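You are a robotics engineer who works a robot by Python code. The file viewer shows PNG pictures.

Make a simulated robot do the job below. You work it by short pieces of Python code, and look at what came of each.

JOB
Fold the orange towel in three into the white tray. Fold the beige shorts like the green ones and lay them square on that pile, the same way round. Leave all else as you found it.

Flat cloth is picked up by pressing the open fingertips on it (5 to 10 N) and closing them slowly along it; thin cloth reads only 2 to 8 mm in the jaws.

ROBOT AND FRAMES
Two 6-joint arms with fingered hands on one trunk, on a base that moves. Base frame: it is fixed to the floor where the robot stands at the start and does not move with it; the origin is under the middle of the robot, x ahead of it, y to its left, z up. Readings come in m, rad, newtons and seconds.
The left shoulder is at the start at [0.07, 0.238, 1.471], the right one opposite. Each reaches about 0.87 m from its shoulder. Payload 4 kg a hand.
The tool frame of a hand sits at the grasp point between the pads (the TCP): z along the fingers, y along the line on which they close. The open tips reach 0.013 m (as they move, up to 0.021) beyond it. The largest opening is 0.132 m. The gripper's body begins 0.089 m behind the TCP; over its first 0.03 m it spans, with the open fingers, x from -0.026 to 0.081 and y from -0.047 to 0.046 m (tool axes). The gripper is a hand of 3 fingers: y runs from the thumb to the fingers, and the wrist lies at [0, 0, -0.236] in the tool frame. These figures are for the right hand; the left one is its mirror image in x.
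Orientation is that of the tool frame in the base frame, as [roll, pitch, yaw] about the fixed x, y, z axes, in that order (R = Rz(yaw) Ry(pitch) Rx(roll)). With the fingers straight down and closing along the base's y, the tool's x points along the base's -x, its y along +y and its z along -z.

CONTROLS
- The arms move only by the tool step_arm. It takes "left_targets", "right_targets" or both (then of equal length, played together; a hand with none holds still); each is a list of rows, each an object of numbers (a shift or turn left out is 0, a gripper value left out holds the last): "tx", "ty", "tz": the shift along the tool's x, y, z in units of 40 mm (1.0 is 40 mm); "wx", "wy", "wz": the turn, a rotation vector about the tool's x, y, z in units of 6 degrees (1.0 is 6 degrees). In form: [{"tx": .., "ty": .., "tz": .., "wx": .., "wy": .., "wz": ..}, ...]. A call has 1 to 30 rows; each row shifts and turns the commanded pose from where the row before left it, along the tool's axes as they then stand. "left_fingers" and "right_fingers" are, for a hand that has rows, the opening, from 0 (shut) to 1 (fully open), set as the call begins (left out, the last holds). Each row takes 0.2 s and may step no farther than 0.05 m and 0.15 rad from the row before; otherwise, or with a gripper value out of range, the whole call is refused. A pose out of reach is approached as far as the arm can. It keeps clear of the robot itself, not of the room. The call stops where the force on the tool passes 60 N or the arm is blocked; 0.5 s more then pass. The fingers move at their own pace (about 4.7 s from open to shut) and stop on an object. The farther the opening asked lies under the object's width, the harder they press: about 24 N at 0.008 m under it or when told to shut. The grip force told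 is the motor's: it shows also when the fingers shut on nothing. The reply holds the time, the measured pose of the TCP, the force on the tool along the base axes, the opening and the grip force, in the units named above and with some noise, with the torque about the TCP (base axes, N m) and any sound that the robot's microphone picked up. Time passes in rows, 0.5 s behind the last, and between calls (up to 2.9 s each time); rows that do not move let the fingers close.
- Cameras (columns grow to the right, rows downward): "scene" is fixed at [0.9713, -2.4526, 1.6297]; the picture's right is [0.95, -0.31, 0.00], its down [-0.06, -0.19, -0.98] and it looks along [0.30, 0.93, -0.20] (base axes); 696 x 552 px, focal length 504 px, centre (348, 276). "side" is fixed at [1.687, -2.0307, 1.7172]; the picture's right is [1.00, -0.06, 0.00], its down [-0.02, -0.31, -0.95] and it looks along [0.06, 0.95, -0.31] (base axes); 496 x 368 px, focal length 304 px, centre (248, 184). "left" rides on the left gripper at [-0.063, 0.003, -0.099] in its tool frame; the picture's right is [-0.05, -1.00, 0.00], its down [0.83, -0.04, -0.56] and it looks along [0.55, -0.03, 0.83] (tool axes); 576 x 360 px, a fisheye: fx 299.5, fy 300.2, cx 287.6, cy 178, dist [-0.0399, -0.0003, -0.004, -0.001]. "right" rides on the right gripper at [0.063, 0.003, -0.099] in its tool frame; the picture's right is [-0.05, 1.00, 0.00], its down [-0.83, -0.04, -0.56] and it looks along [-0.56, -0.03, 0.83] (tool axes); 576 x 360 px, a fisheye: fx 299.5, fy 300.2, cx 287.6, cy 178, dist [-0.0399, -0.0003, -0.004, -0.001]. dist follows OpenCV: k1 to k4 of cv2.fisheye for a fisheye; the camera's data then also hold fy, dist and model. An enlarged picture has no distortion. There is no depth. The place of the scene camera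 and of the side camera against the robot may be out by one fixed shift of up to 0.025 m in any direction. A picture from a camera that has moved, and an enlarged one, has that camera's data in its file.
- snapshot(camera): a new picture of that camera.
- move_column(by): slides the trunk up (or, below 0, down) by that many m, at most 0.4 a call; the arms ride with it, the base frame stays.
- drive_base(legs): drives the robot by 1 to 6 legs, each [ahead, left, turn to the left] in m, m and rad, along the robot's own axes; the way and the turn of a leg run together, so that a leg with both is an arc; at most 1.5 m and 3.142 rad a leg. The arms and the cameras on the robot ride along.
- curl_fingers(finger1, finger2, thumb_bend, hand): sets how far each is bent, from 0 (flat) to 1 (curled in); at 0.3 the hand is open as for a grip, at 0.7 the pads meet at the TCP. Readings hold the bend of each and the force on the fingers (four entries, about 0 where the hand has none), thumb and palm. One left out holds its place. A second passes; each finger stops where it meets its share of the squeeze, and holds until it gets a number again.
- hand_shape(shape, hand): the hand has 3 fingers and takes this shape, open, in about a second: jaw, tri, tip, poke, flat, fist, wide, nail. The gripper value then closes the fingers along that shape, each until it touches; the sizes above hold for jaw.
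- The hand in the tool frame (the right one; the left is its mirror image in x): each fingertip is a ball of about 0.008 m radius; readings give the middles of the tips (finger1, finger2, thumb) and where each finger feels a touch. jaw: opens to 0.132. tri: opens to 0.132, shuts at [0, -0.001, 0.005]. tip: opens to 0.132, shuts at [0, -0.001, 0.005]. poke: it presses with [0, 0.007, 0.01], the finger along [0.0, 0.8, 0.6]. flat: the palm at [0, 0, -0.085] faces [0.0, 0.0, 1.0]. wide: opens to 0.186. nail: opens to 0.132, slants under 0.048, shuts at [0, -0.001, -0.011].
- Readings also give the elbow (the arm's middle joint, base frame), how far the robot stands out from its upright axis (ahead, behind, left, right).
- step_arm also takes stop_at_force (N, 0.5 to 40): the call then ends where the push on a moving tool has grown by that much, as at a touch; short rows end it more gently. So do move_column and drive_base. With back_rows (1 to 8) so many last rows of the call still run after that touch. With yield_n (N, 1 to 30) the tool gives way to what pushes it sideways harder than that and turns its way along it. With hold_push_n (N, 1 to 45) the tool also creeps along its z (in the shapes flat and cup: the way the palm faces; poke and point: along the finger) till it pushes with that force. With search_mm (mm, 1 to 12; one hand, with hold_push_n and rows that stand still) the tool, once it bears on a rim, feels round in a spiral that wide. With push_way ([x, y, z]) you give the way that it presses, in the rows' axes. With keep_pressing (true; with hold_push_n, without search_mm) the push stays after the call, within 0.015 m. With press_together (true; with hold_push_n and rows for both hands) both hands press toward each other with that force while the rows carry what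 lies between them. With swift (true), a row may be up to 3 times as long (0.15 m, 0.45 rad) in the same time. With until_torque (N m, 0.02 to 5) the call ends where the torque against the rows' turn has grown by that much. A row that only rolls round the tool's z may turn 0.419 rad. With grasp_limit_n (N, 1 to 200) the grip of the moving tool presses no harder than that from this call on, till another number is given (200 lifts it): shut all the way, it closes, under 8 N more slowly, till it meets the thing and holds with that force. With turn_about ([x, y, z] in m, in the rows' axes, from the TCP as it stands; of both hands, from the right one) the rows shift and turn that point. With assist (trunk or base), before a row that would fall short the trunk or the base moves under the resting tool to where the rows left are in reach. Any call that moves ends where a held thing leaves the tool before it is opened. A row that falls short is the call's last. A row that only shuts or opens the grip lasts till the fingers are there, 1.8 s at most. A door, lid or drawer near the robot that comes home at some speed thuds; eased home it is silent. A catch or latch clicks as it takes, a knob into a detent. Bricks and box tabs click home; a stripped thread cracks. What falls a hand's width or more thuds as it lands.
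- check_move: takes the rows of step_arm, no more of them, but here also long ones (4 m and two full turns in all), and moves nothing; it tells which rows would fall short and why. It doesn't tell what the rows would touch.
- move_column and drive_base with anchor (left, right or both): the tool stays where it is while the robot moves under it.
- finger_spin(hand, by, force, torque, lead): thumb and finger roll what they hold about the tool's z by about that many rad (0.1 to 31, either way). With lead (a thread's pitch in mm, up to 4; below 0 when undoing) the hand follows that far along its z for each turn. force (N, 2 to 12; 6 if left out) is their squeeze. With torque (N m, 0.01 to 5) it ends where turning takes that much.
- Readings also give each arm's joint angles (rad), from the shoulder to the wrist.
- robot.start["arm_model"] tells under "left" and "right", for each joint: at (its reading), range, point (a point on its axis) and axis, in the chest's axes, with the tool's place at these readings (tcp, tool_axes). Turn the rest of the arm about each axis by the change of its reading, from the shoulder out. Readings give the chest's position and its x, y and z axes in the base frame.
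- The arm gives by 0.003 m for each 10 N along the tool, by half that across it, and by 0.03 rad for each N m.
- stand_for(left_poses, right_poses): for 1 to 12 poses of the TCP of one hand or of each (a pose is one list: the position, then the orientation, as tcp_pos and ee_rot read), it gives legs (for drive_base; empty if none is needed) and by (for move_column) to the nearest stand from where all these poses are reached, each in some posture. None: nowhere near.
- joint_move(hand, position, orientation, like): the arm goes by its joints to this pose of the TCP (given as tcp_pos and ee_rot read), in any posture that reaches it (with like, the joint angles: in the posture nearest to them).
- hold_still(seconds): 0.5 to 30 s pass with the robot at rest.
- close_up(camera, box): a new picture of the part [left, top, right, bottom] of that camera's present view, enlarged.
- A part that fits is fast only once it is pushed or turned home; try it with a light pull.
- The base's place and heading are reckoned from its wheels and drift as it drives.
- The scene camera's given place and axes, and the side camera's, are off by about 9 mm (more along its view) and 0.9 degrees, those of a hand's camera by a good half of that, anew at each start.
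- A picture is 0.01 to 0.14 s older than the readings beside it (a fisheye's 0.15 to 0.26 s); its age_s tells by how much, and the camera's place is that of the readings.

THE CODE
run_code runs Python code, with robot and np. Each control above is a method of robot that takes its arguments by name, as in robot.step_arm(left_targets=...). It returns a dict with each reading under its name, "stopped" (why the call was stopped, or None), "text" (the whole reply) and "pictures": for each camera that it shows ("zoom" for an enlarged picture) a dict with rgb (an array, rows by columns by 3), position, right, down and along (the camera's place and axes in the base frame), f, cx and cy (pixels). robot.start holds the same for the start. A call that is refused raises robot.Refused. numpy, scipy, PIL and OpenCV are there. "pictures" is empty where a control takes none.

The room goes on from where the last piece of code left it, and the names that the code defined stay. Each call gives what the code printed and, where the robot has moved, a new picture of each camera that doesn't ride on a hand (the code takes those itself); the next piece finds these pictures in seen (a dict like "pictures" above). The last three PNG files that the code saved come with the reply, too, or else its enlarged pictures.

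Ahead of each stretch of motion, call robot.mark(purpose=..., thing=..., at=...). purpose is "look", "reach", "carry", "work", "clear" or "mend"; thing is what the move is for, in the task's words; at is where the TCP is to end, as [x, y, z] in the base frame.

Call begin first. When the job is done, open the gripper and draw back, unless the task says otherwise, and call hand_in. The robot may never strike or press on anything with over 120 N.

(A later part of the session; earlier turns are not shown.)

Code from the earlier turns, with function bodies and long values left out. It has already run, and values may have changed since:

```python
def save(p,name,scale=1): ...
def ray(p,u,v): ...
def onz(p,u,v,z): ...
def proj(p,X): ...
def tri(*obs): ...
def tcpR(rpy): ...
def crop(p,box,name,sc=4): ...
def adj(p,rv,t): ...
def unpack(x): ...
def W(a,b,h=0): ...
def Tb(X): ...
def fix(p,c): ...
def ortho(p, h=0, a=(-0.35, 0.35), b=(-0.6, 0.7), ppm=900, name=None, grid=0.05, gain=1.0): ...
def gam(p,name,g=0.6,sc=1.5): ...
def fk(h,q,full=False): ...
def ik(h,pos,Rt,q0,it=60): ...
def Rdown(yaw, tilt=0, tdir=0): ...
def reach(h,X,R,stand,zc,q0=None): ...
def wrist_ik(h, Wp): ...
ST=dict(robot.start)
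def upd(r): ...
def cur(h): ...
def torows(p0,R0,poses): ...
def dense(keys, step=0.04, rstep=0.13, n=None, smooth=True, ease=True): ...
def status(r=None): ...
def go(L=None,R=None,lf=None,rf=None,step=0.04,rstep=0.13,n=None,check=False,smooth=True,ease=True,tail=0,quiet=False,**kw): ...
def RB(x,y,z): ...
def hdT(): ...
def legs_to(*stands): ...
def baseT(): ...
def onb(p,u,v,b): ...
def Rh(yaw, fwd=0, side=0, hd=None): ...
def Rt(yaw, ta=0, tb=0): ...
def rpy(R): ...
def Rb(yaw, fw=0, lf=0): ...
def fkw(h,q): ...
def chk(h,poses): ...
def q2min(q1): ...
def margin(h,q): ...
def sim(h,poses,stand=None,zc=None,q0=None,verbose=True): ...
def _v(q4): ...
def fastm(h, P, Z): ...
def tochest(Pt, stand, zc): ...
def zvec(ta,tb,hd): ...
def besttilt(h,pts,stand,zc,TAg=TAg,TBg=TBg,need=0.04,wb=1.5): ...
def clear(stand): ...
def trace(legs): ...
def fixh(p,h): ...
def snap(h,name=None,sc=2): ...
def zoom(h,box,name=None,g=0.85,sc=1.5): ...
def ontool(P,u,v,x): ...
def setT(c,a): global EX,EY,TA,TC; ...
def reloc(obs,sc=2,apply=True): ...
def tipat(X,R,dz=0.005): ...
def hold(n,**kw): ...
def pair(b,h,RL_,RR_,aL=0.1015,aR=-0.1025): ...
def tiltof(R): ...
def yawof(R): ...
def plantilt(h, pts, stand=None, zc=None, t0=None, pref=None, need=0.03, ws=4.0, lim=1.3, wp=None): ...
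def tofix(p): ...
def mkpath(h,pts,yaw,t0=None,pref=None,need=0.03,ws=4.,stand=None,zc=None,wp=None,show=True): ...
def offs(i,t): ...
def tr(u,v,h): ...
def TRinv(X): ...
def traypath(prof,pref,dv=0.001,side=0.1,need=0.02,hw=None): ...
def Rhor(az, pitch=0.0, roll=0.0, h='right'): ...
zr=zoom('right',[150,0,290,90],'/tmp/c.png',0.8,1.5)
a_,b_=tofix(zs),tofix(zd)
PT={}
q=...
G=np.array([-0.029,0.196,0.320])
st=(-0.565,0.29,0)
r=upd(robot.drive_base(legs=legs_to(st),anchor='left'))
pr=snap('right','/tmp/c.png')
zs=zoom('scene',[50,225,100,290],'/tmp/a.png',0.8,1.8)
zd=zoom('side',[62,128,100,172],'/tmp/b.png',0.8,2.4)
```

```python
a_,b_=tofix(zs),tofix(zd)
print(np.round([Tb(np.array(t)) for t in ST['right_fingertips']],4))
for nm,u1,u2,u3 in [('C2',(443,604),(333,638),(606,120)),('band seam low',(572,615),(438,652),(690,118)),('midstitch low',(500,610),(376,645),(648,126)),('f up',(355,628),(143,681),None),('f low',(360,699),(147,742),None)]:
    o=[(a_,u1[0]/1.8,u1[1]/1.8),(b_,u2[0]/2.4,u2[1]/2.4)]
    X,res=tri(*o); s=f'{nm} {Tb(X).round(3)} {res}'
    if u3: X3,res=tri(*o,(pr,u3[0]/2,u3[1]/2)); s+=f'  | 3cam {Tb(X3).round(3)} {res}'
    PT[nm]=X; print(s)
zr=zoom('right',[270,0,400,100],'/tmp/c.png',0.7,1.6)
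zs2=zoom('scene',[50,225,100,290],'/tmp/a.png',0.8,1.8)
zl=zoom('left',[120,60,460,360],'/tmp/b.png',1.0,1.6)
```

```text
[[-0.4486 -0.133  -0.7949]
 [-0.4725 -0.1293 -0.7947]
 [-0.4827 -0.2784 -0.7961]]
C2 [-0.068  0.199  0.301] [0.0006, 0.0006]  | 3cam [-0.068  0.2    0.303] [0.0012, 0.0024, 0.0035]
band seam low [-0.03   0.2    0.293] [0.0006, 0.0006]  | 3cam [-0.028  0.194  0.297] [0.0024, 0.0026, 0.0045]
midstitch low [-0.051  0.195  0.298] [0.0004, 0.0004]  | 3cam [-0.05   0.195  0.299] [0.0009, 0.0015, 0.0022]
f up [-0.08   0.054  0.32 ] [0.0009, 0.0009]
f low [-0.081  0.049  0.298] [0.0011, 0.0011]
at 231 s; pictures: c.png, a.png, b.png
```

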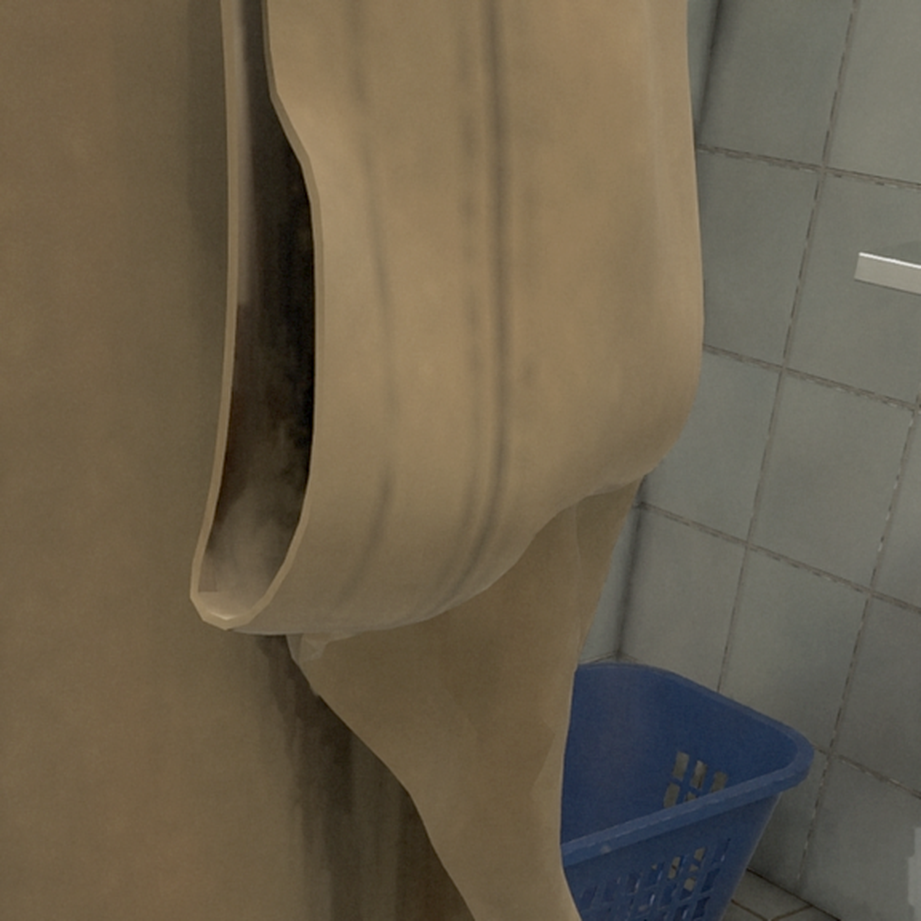

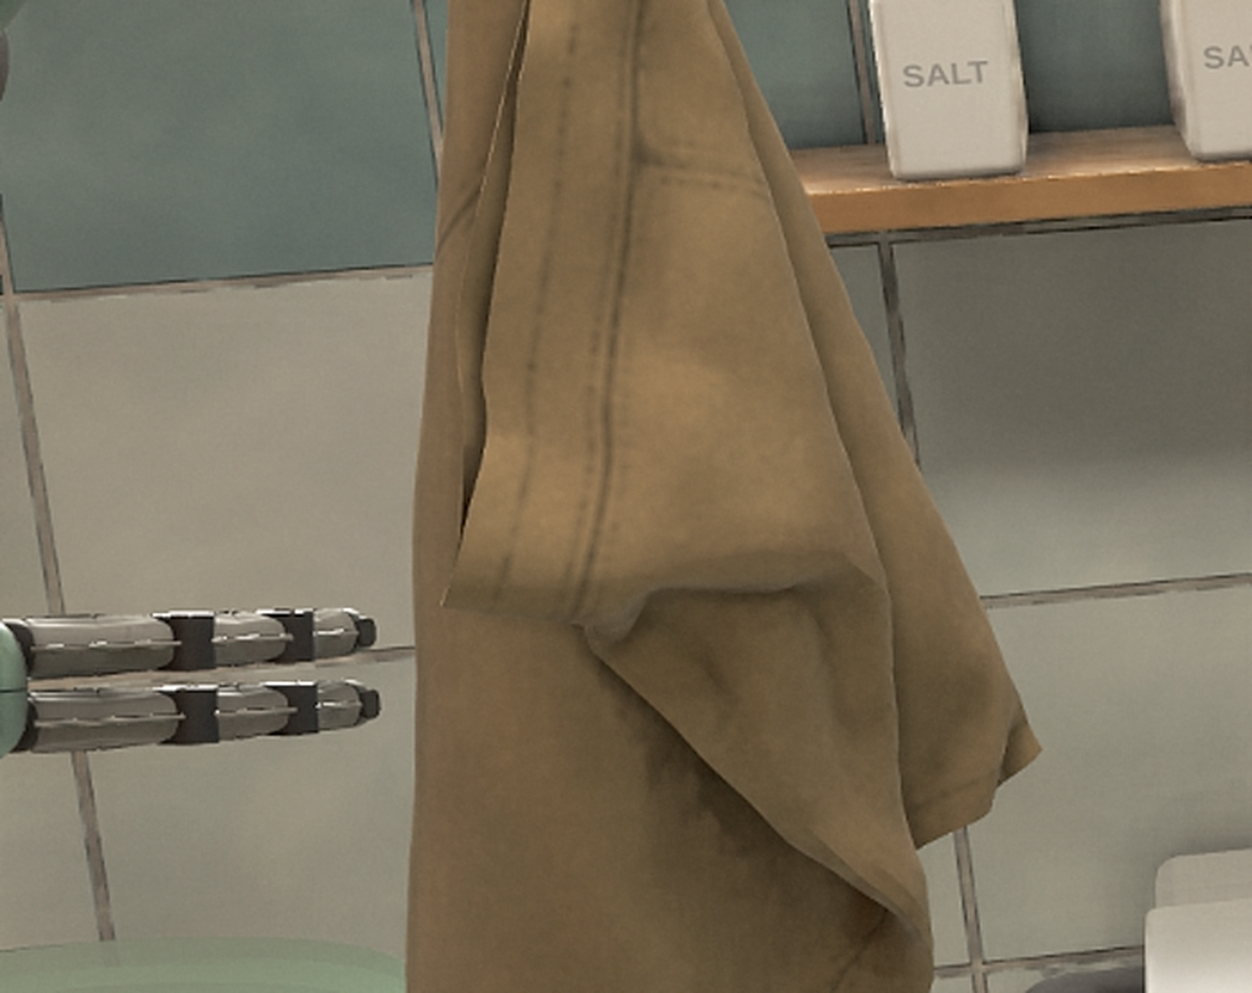

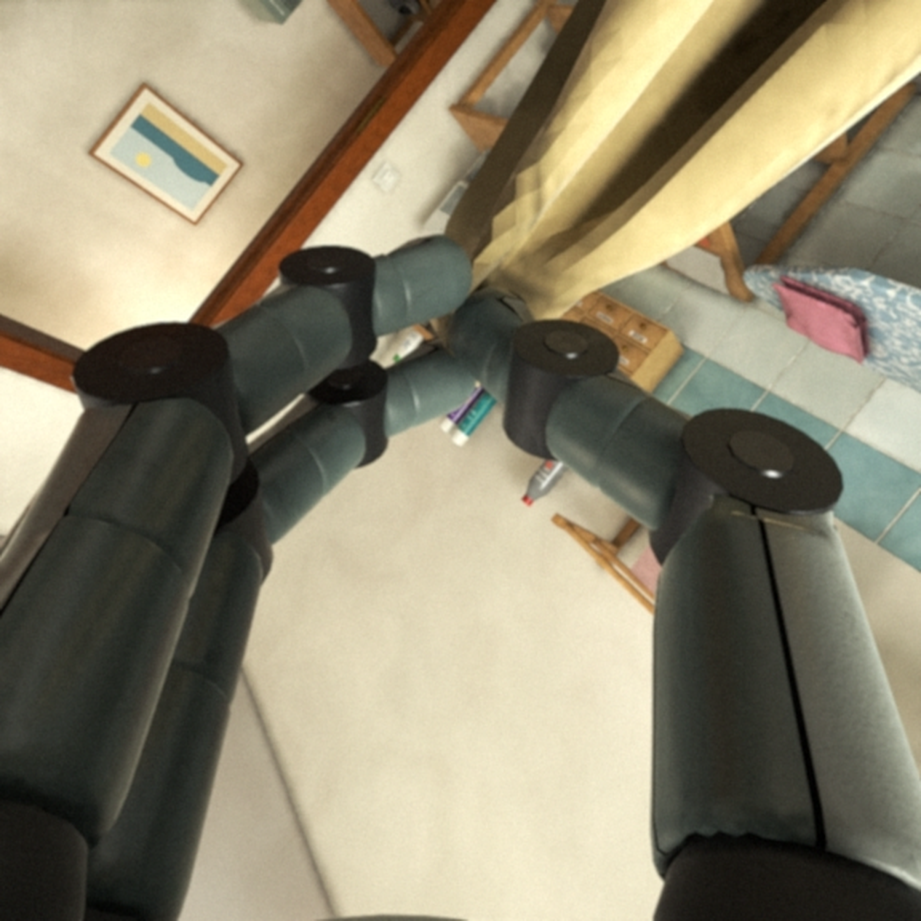

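```python
G=np.array([-0.042,0.203,0.321]); Rg=Rhor(0.57,0.15)
K=[(W(-0.138,0.15,0.318),Rhor(0.78,0.15)),(W(-0.108,0.194,0.325),Rg)]
r=go(R=K+[(W(*G),Rg)],check=True)
if 'fall short' not in r['text']:
    robot.mark(purpose='reach',thing='beige shorts',at=[float(x) for x in W(*G)])
    r=go(R=K,rf=0.40,step=0.015,rstep=0.06)
pr=snap('right','/tmp/c.png')
zs=zoom('scene',[40,225,100,290],'/tmp/a.png',0.8,1.6)
```

```text
7 rows: every row is in reach
right fingertips at the last pose, as now bent (base frame): [[0.418, 0.415, 1.132], [0.416, 0.413, 1.109], [0.318, 0.526, 1.12]]
right err [-0.2  1.1  0.3] rot 0.002
l T [-0.0184  0.3052  0.6498] F [-0.5 -0.2 -1.4] w 0.0006 g 24.1 q [ 0.74 -0.16  0.    2.01  0.88 -1.87 -1.28]
r T [-0.108   0.1951  0.3253] F [0.  0.6 0.3] w 0.0525 g 0.1 q [-0.52 -0.04  0.    2.08  1.27 -0.6   0.21]
base [-0.1616, 0.4808, 0.153] chest z 1.4857 stopped None t 233.7
at 234 s; pictures: scene, side, c.png, a.png
```

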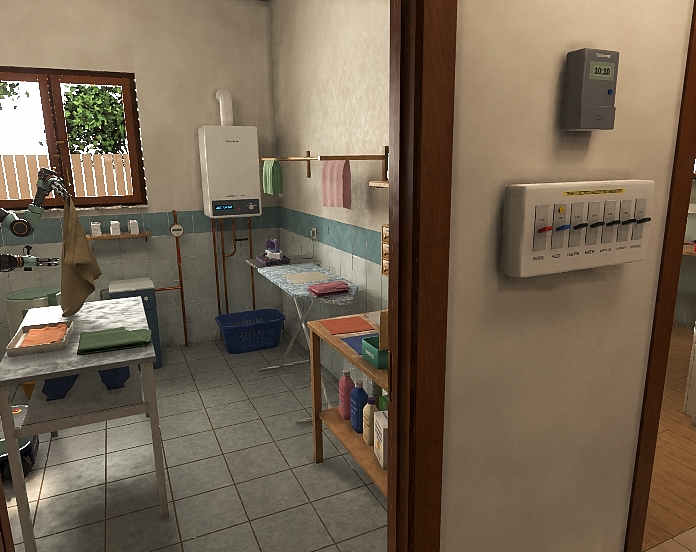

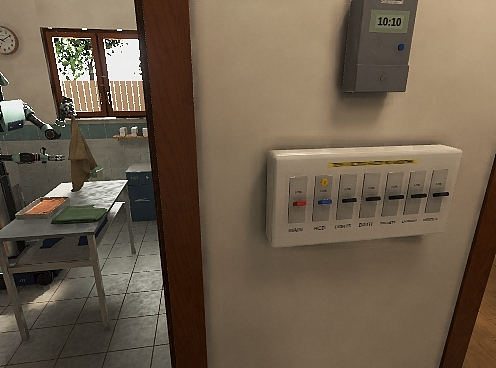

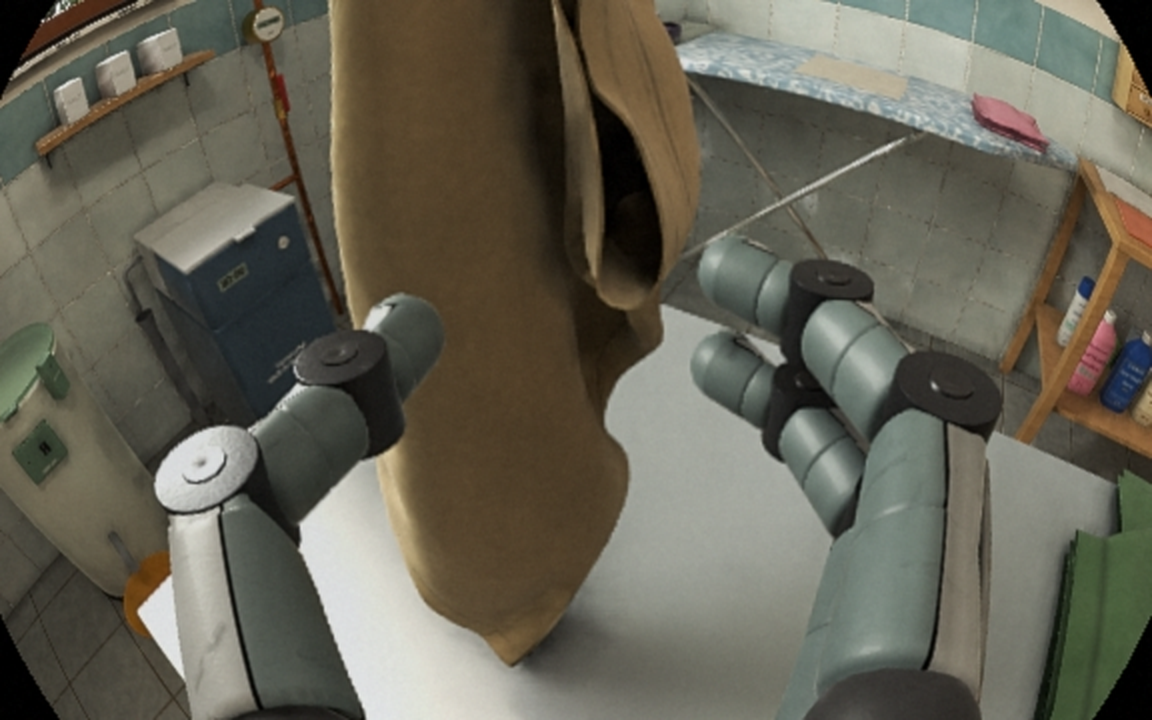

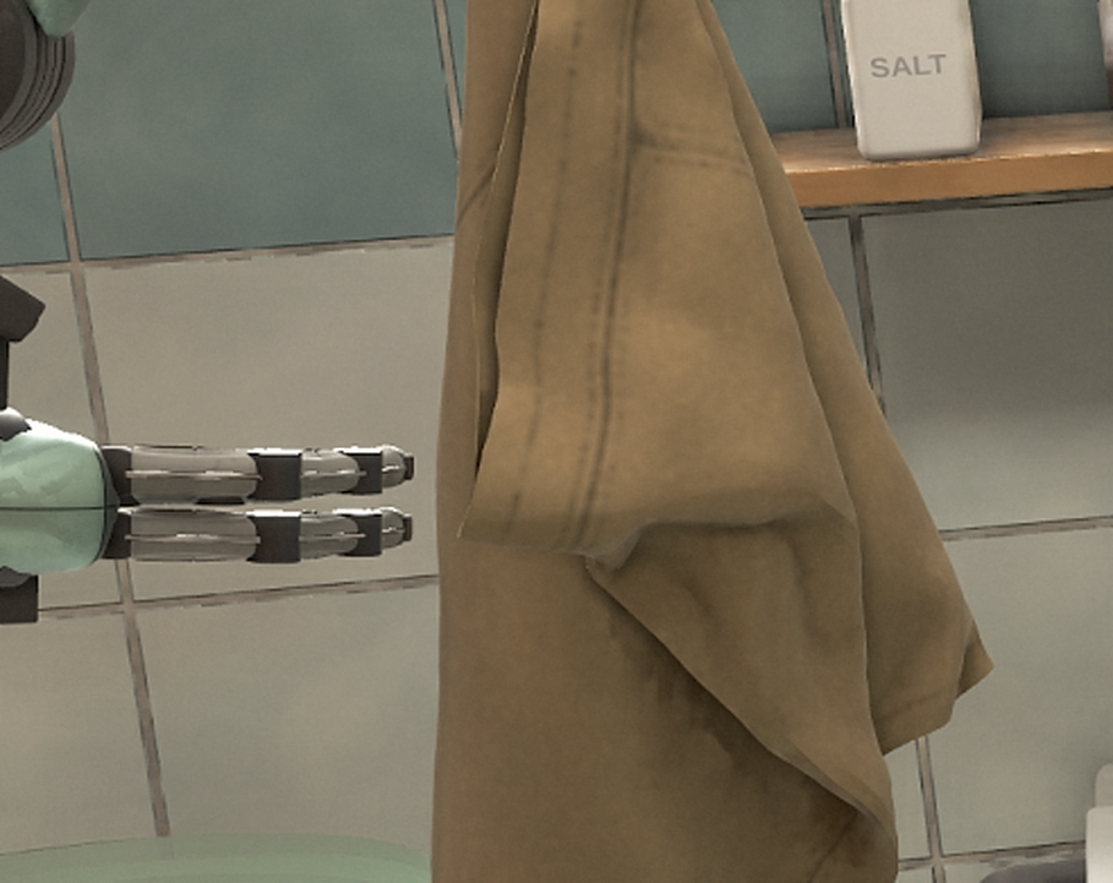

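```python
X,res=tri((zr,225/1.6,622/1.6),(pr,622/2,304/2),(tofix(zs),460/1.6,539/1.6)); print(Tb(X).round(3),res)
if np.linalg.norm(Tb(X)-[-0.07,0.199,0.301])<0.01:
    G=np.array([-0.044,0.204,0.322])
    r=go(R=[(W(*G),Rg)],step=0.012)
    pr=snap('right','/tmp/b.png')
    r=hold(9,hands=('right',),right_fingers=0.0); status()
    pr=snap('right','/tmp/c.png')
    zs=zoom('scene',[40,225,100,290],'/tmp/a.png',0.8,1.6)
```

```text
[-0.066  0.203  0.302] [0.0029, 0.0022, 0.0031]
right err [ 1.  -0.8 -0.6] rot 0.003
l T [-0.0181  0.3048  0.6496] F [-0.6 -0.1 -1.6] w 0.0006 g 23.8 q [ 0.74 -0.16  0.    2.01  0.88 -1.87 -1.28]
r T [-0.0431  0.2031  0.3214] F [0.  0.5 0.3] w 0.0525 g 0.1 q [-0.31 -0.07  0.    1.93  1.18 -0.62  0.3 ]
base [-0.1616, 0.4808, 0.153] chest z 1.4857 stopped None t 236.4
l T [-0.0184  0.3048  0.6497] F [-0.7 -0.2 -2.1] w 0.0006 g 23.9 q [ 0.74 -0.16  0.    2.01  0.88 -1.87 -1.28]
r T [-0.0435  0.2033  0.3217] F [-0.1  0.6  0.8] w 0.0 g 23.8 q [-0.31 -0.07  0.    1.93  1.18 -0.62  0.3 ]
base [-0.1616, 0.4808, 0.153] chest z 1.4857 stopped None t 240.6
at 241 s; pictures: scene, side, b.png, c.png, a.png
```

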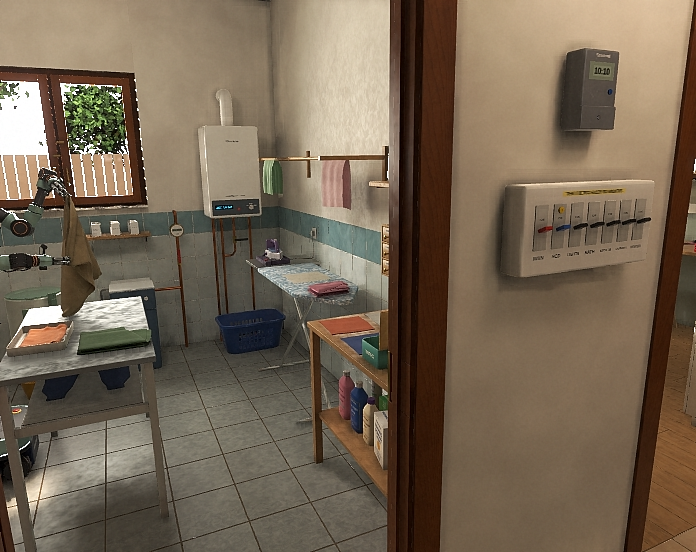

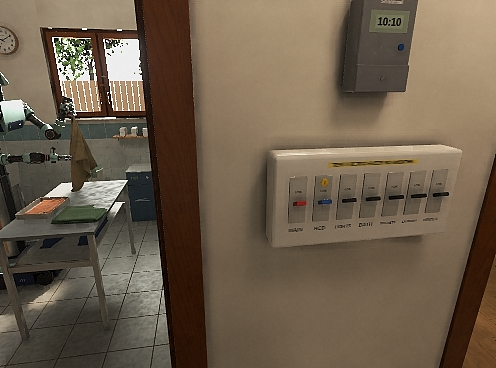

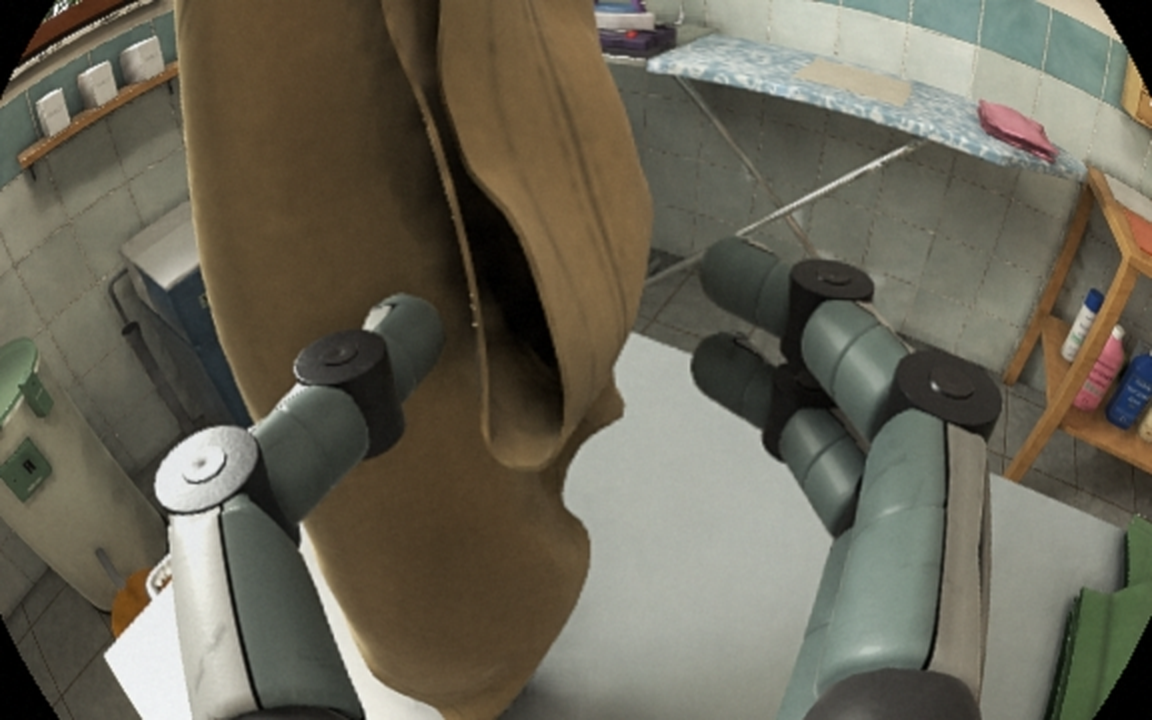

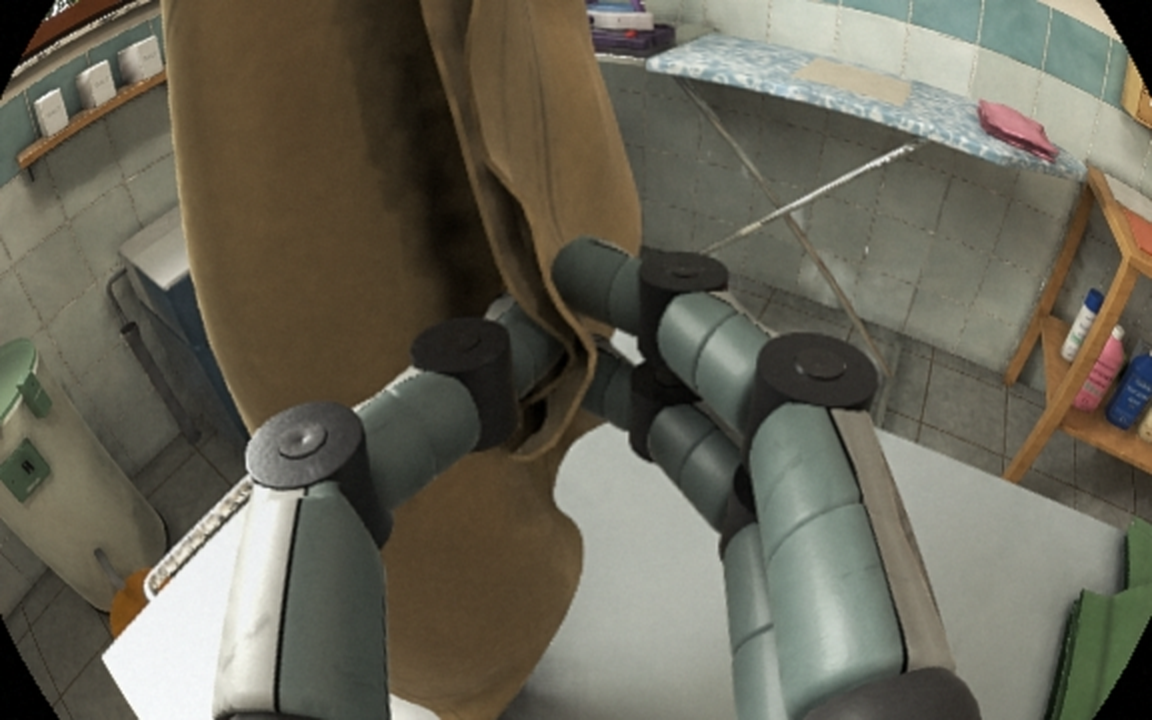

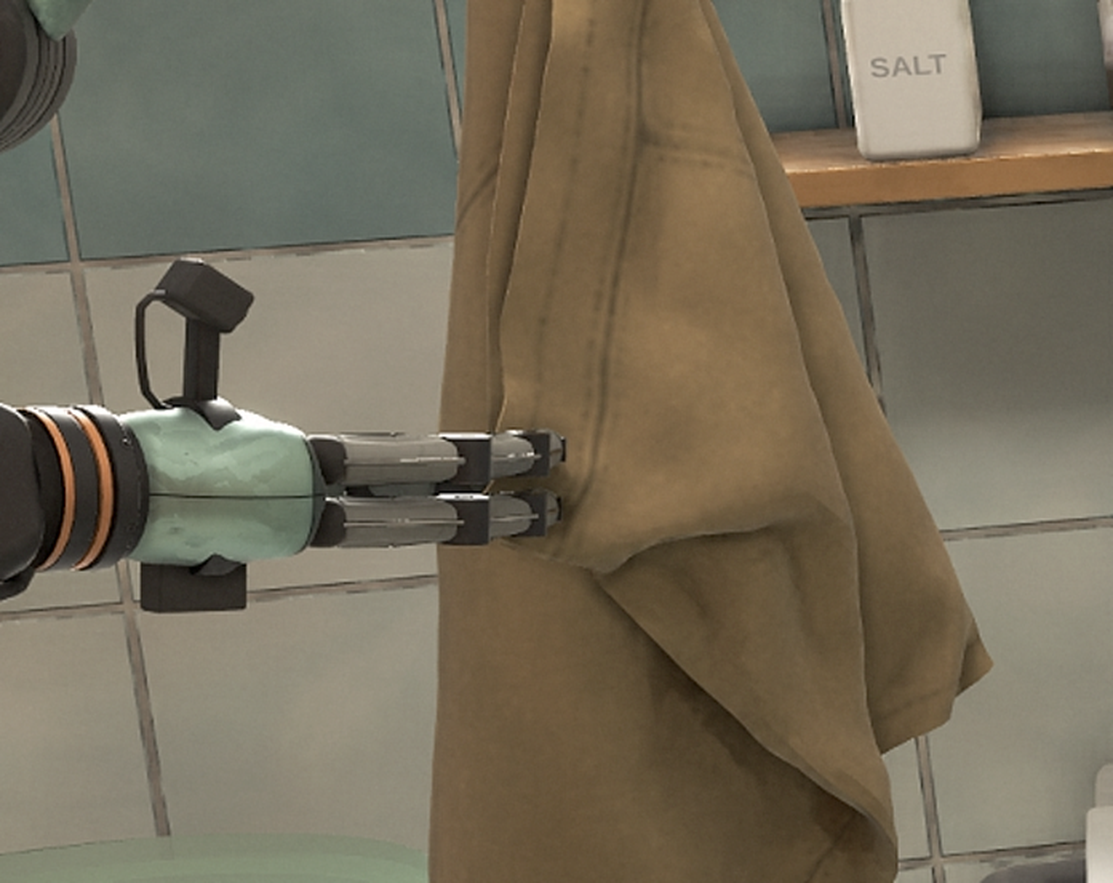

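```python
pL,RL=cur('left'); pR,RR_=cur('right'); l0,r0=Tb(pL),Tb(pR); print(np.linalg.norm(l0-r0), tiltof(RR_), yawof(RR_))
m0=(l0+r0)/2; d0=(l0-r0)/np.linalg.norm(l0-r0)
m1=np.array([0.04,0.305,0.555]); d1=np.array([0,1.,0])
ptsL=[];ptsR=[]
S=np.linspace(0,1,7)[1:]
for s in S:
    om=np.arccos(d0@d1); d=(np.sin((1-s)*om)*d0+np.sin(s*om)*d1)/np.sin(om); m=m0+(m1-m0)*s; D_=0.338-0.008*np.sin(np.pi*min(s*1.5,1)/2)
    ptsL.append(m+d*D_/2); ptsR.append(m-d*D_/2)
print(np.round(ptsL,3)); print(np.round(ptsR,3))
print(plantilt('left',ptsL,t0=tiltof(RL),pref=(0.5,0),need=0.08))
print(plantilt('right',ptsR,t0=tiltof(RR_),pref=(0.5,0),need=0.08))
```

```text
0.34426562419155365 [1.19568967 0.7678586 ] -2.572779604550475
[[-0.008  0.344  0.643]
 [ 0.002  0.381  0.633]
 [ 0.012  0.413  0.618]
 [ 0.022  0.438  0.6  ]
 [ 0.031  0.458  0.578]
 [ 0.04   0.47   0.555]]
[[-0.03   0.181  0.352]
 [-0.017  0.161  0.385]
 [-0.003  0.146  0.422]
 [ 0.011  0.138  0.464]
 [ 0.026  0.135  0.509]
 [ 0.04   0.14   0.555]]
([(np.float64(0.55), np.float64(-0.9)), (np.float64(0.7), np.float64(-0.75)), (np.float64(0.8), np.float64(-0.6)), (np.float64(0.8), np.float64(-0.5)), (np.float64(0.8), np.float64(-0.4)), (np.float64(0.75), np.float64(-0.35))], [0.09, 0.09, 0.1, 0.1, 0.1, 0.1])
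([(np.float64(0.9), np.float64(0.6)), (np.float64(0.75), np.float64(0.45)), (np.float64(0.65), np.float64(0.35)), (np.float64(0.6), np.float64(0.3)), (np.float64(0.7), np.float64(0.3)), (np.float64(0.8), np.float64(0.25))], [0.12, 0.1, 0.08, 0.09, 0.1, 0.09])
at 241 s; pictures: none, as the robot has not moved
```

```python
m1=np.array([0.20,0.305,0.525])
ptsL=[];ptsR=[]
for s in S:
    om=np.arccos(d0@d1); d=(np.sin((1-s)*om)*d0+np.sin(s*om)*d1)/np.sin(om); m=m0+(m1-m0)*[s,s,np.sin(s*np.pi/2)]; D_=0.338-0.008*np.sin(np.pi*min(s*1.5,1)/2)
    ptsL.append(m+d*D_/2); ptsR.append(m-d*D_/2)
yl=np.linspace(yawof(RL) if yawof(RL)<0 else yawof(RL)-2*np.pi,-2.9,7)[1:]; yr=np.linspace(yawof(RR_),-np.pi/2,7)[1:]
print(yl,yr)
LA=mkpath('left',ptsL,yl,pref=(0.6,0),need=0.10,ws=6); RA=mkpath('right',ptsR,yr,pref=(0.7,0),need=0.10,ws=6)
sim('left',LA); sim('right',RA)
r=go(LA,RA,check=True,step=0.02,rstep=0.07)
```

```text
[-3.47535702 -3.36028562 -3.24521421 -3.13014281 -3.0150714  -2.9       ] [-2.40578239 -2.23878518 -2.07178797 -1.90479075 -1.73779354 -1.57079633]
left [(0.6, -0.85), (0.7, -0.65), (0.7, -0.45), (0.65, -0.3), (0.65, -0.25), (0.65, -0.2)] [0.11, 0.11, 0.1, 0.14, 0.27, 0.3]
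right [(1.0, 0.6), (0.9, 0.5), (0.85, 0.4), (0.8, 0.3), (0.75, 0.25), (0.75, 0.2)] [0.1, 0.13, 0.13, 0.15, 0.22, 0.24]
l [0.02 0.34 0.64] e 0.000 q [ 0.78 -0.1   0.    1.97  0.73 -1.89 -1.3 ] m 0.12 j5 elbow [-0.24  0.5   0.48]
l [0.06 0.38 0.63] e 0.000 q [ 0.82 -0.09  0.    1.92  0.54 -1.89 -1.35] m 0.12 j5 elbow [-0.24  0.51  0.49]
l [0.09 0.41 0.61] e 0.000 q [ 0.88 -0.09  0.    1.79  0.34 -1.9  -1.39] m 0.11 j5 elbow [-0.23  0.5   0.5 ]
l [0.13 0.44 0.59] e 0.000 q [ 0.95 -0.09  0.    1.6   0.21 -1.87 -1.38] m 0.14 j5 elbow [-0.21  0.5   0.52]
l [0.16 0.46 0.56] e 0.000 q [ 0.96 -0.05  0.    1.44  0.19 -1.74 -1.32] m 0.27 j5 elbow [-0.21  0.52  0.53]
l [0.2  0.47 0.53] e 0.000 q [ 0.99 -0.04  0.    1.25  0.15 -1.59 -1.25] m 0.30 j1 elbow [-0.21  0.52  0.53]
r [-0.    0.18  0.35] e 0.000 q [-0.12 -0.06  0.    2.04  0.59 -0.94  0.71] m 0.09 j1 elbow [-0.5   0.07  0.36]
r [0.04 0.16 0.38] e 0.000 q [ 0.1  -0.02  0.    2.01  0.44 -1.18  0.7 ] m 0.13 j1 elbow [-0.43  0.06  0.37]
r [0.08 0.15 0.42] e 0.000 q [ 0.3  -0.03  0.    1.92  0.33 -1.35  0.58] m 0.12 j1 elbow [-0.36  0.07  0.39]
r [0.12 0.14 0.45] e 0.000 q [ 0.52 -0.06  0.    1.78  0.21 -1.48  0.42] m 0.15 j1 elbow [-0.3   0.08  0.42]
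r [0.16 0.14 0.49] e 0.000 q [ 0.73 -0.07  0.    1.58  0.15 -1.55  0.26] m 0.21 j1 elbow [-0.25  0.08  0.46]
r [0.2  0.14 0.53] e 0.000 q [ 0.91 -0.09  0.    1.37  0.08 -1.52  0.09] m 0.23 j1 elbow [-0.22  0.09  0.51]
21 rows: every row is in reach
left fingertips at the last pose, as now bent (base frame): [[0.558, 0.761, 1.316], [0.574, 0.774, 1.329], [0.563, 0.778, 1.319]]
right fingertips at the last pose, as now bent (base frame): [[0.616, 0.454, 1.326], [0.621, 0.431, 1.322], [0.609, 0.441, 1.316]]
at 241 s; pictures: scene, side
```

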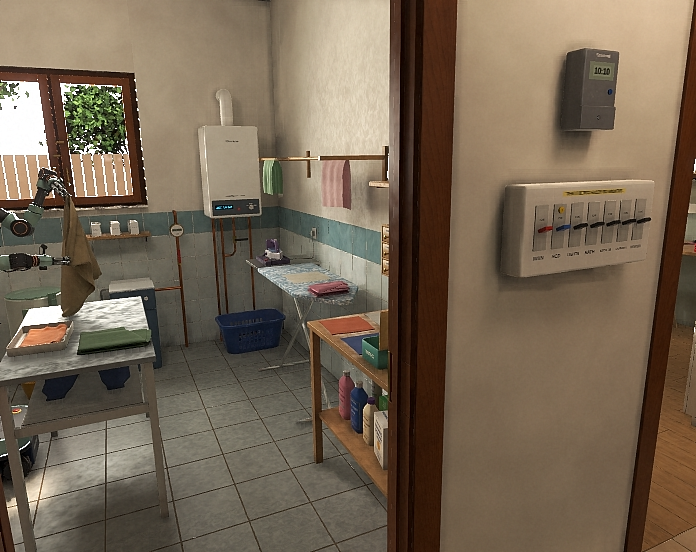

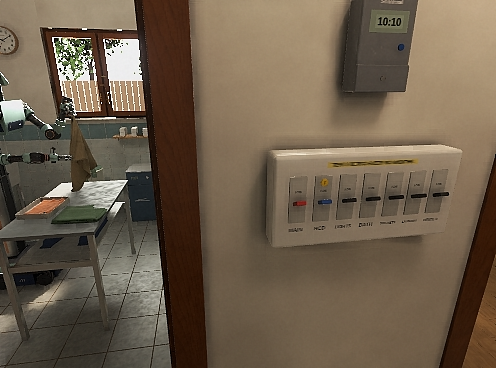

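```python
LA[-1]=(LA[-1][0],Rt(-2.9,0.62,-0.1)); RA[-1]=(RA[-1][0],Rt(-np.pi/2,0.72,0.12))
r=go(LA,RA,check=True,step=0.02,rstep=0.07)
if 'fall short' not in r['text']:
    robot.mark(purpose='work',thing='beige shorts',at=[float(x) for x in RA[-1][0]])
    r=go(LA,RA,step=0.018,rstep=0.06)
zs=zoom('scene',[50,200,165,345],'/tmp/a.png'); zd=zoom('side',[60,110,140,215],'/tmp/b.png')
pr=snap('right','/tmp/c.png')
```

```text
22 rows: every row is in reach
left fingertips at the last pose, as now bent (base frame): [[0.558, 0.762, 1.316], [0.574, 0.774, 1.329], [0.562, 0.778, 1.321]]
right fingertips at the last pose, as now bent (base frame): [[0.617, 0.454, 1.325], [0.621, 0.43, 1.322], [0.609, 0.441, 1.316]]
left err [ 0.6 -0.7  0.7] rot 0.007
right err [0.  1.2 0. ] rot 0.005
l T [0.2005 0.4692 0.5257] F [-0.1 -1.1 -1.1] w 0.0006 g 23.9 q [ 1.01 -0.1   0.    1.25  0.   -1.62 -1.27]
r T [0.2002 0.1412 0.525 ] F [-0.5  1.8 -1. ] w 0.0 g 23.6 q [ 0.93 -0.13  0.    1.36 -0.03 -1.56  0.07]
base [-0.1616, 0.4808, 0.153] chest z 1.4857 stopped None t 246.1
at 247 s; pictures: scene, side, a.png, b.png, c.png
```

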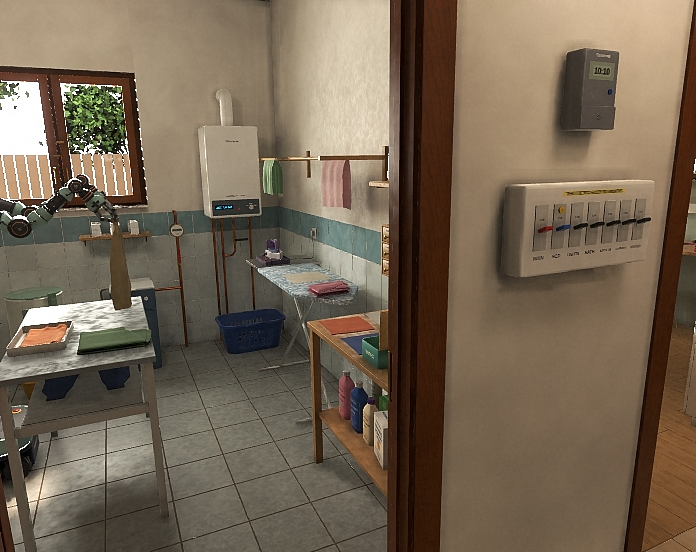

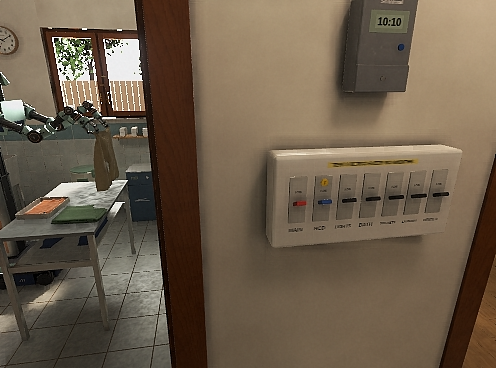

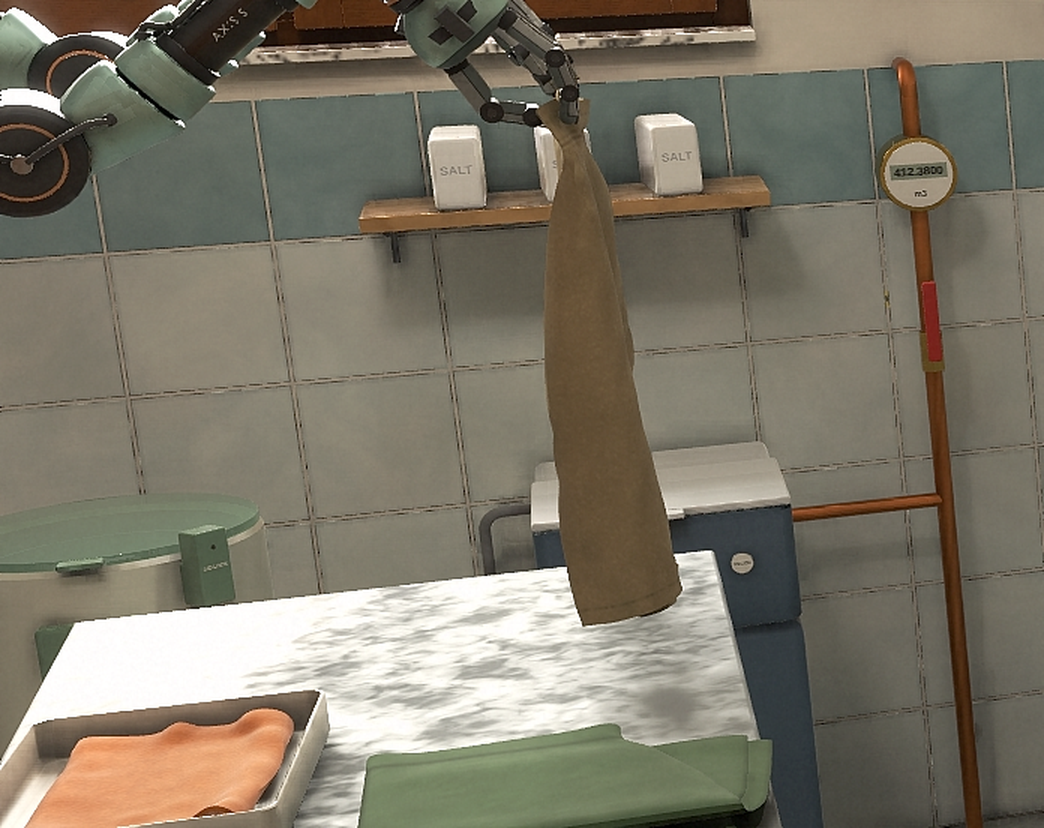

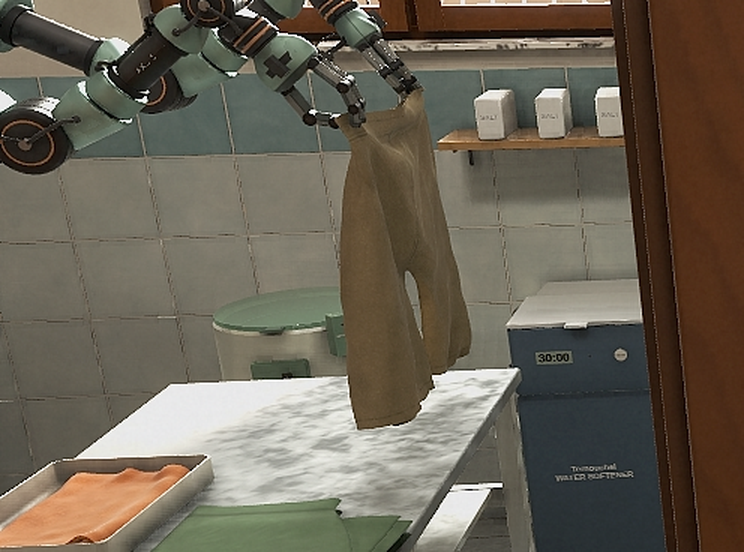

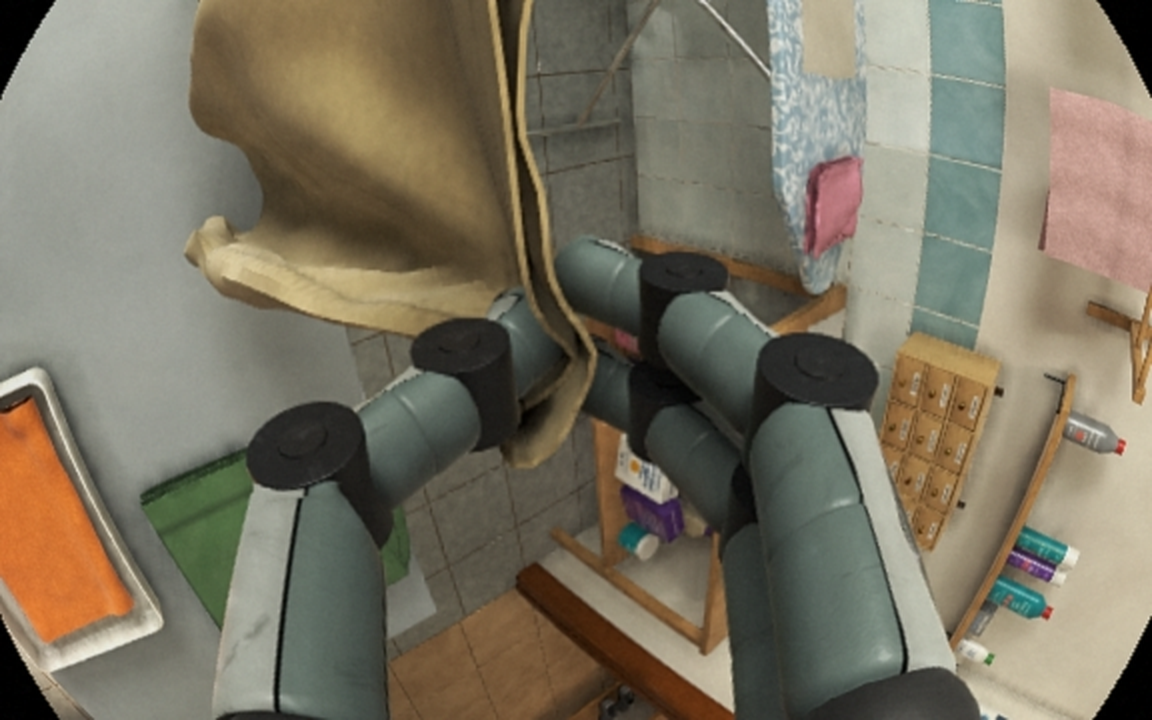

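```python
pl=snap('left','/tmp/c.png')
zs=zoom('scene',[95,255,150,320],'/tmp/a.png',0.8,1.6); zd=zoom('side',[85,125,125,200],'/tmp/b.png',0.8,2.6)
```

```text
at 250 s; pictures: c.png, a.png, b.png
```

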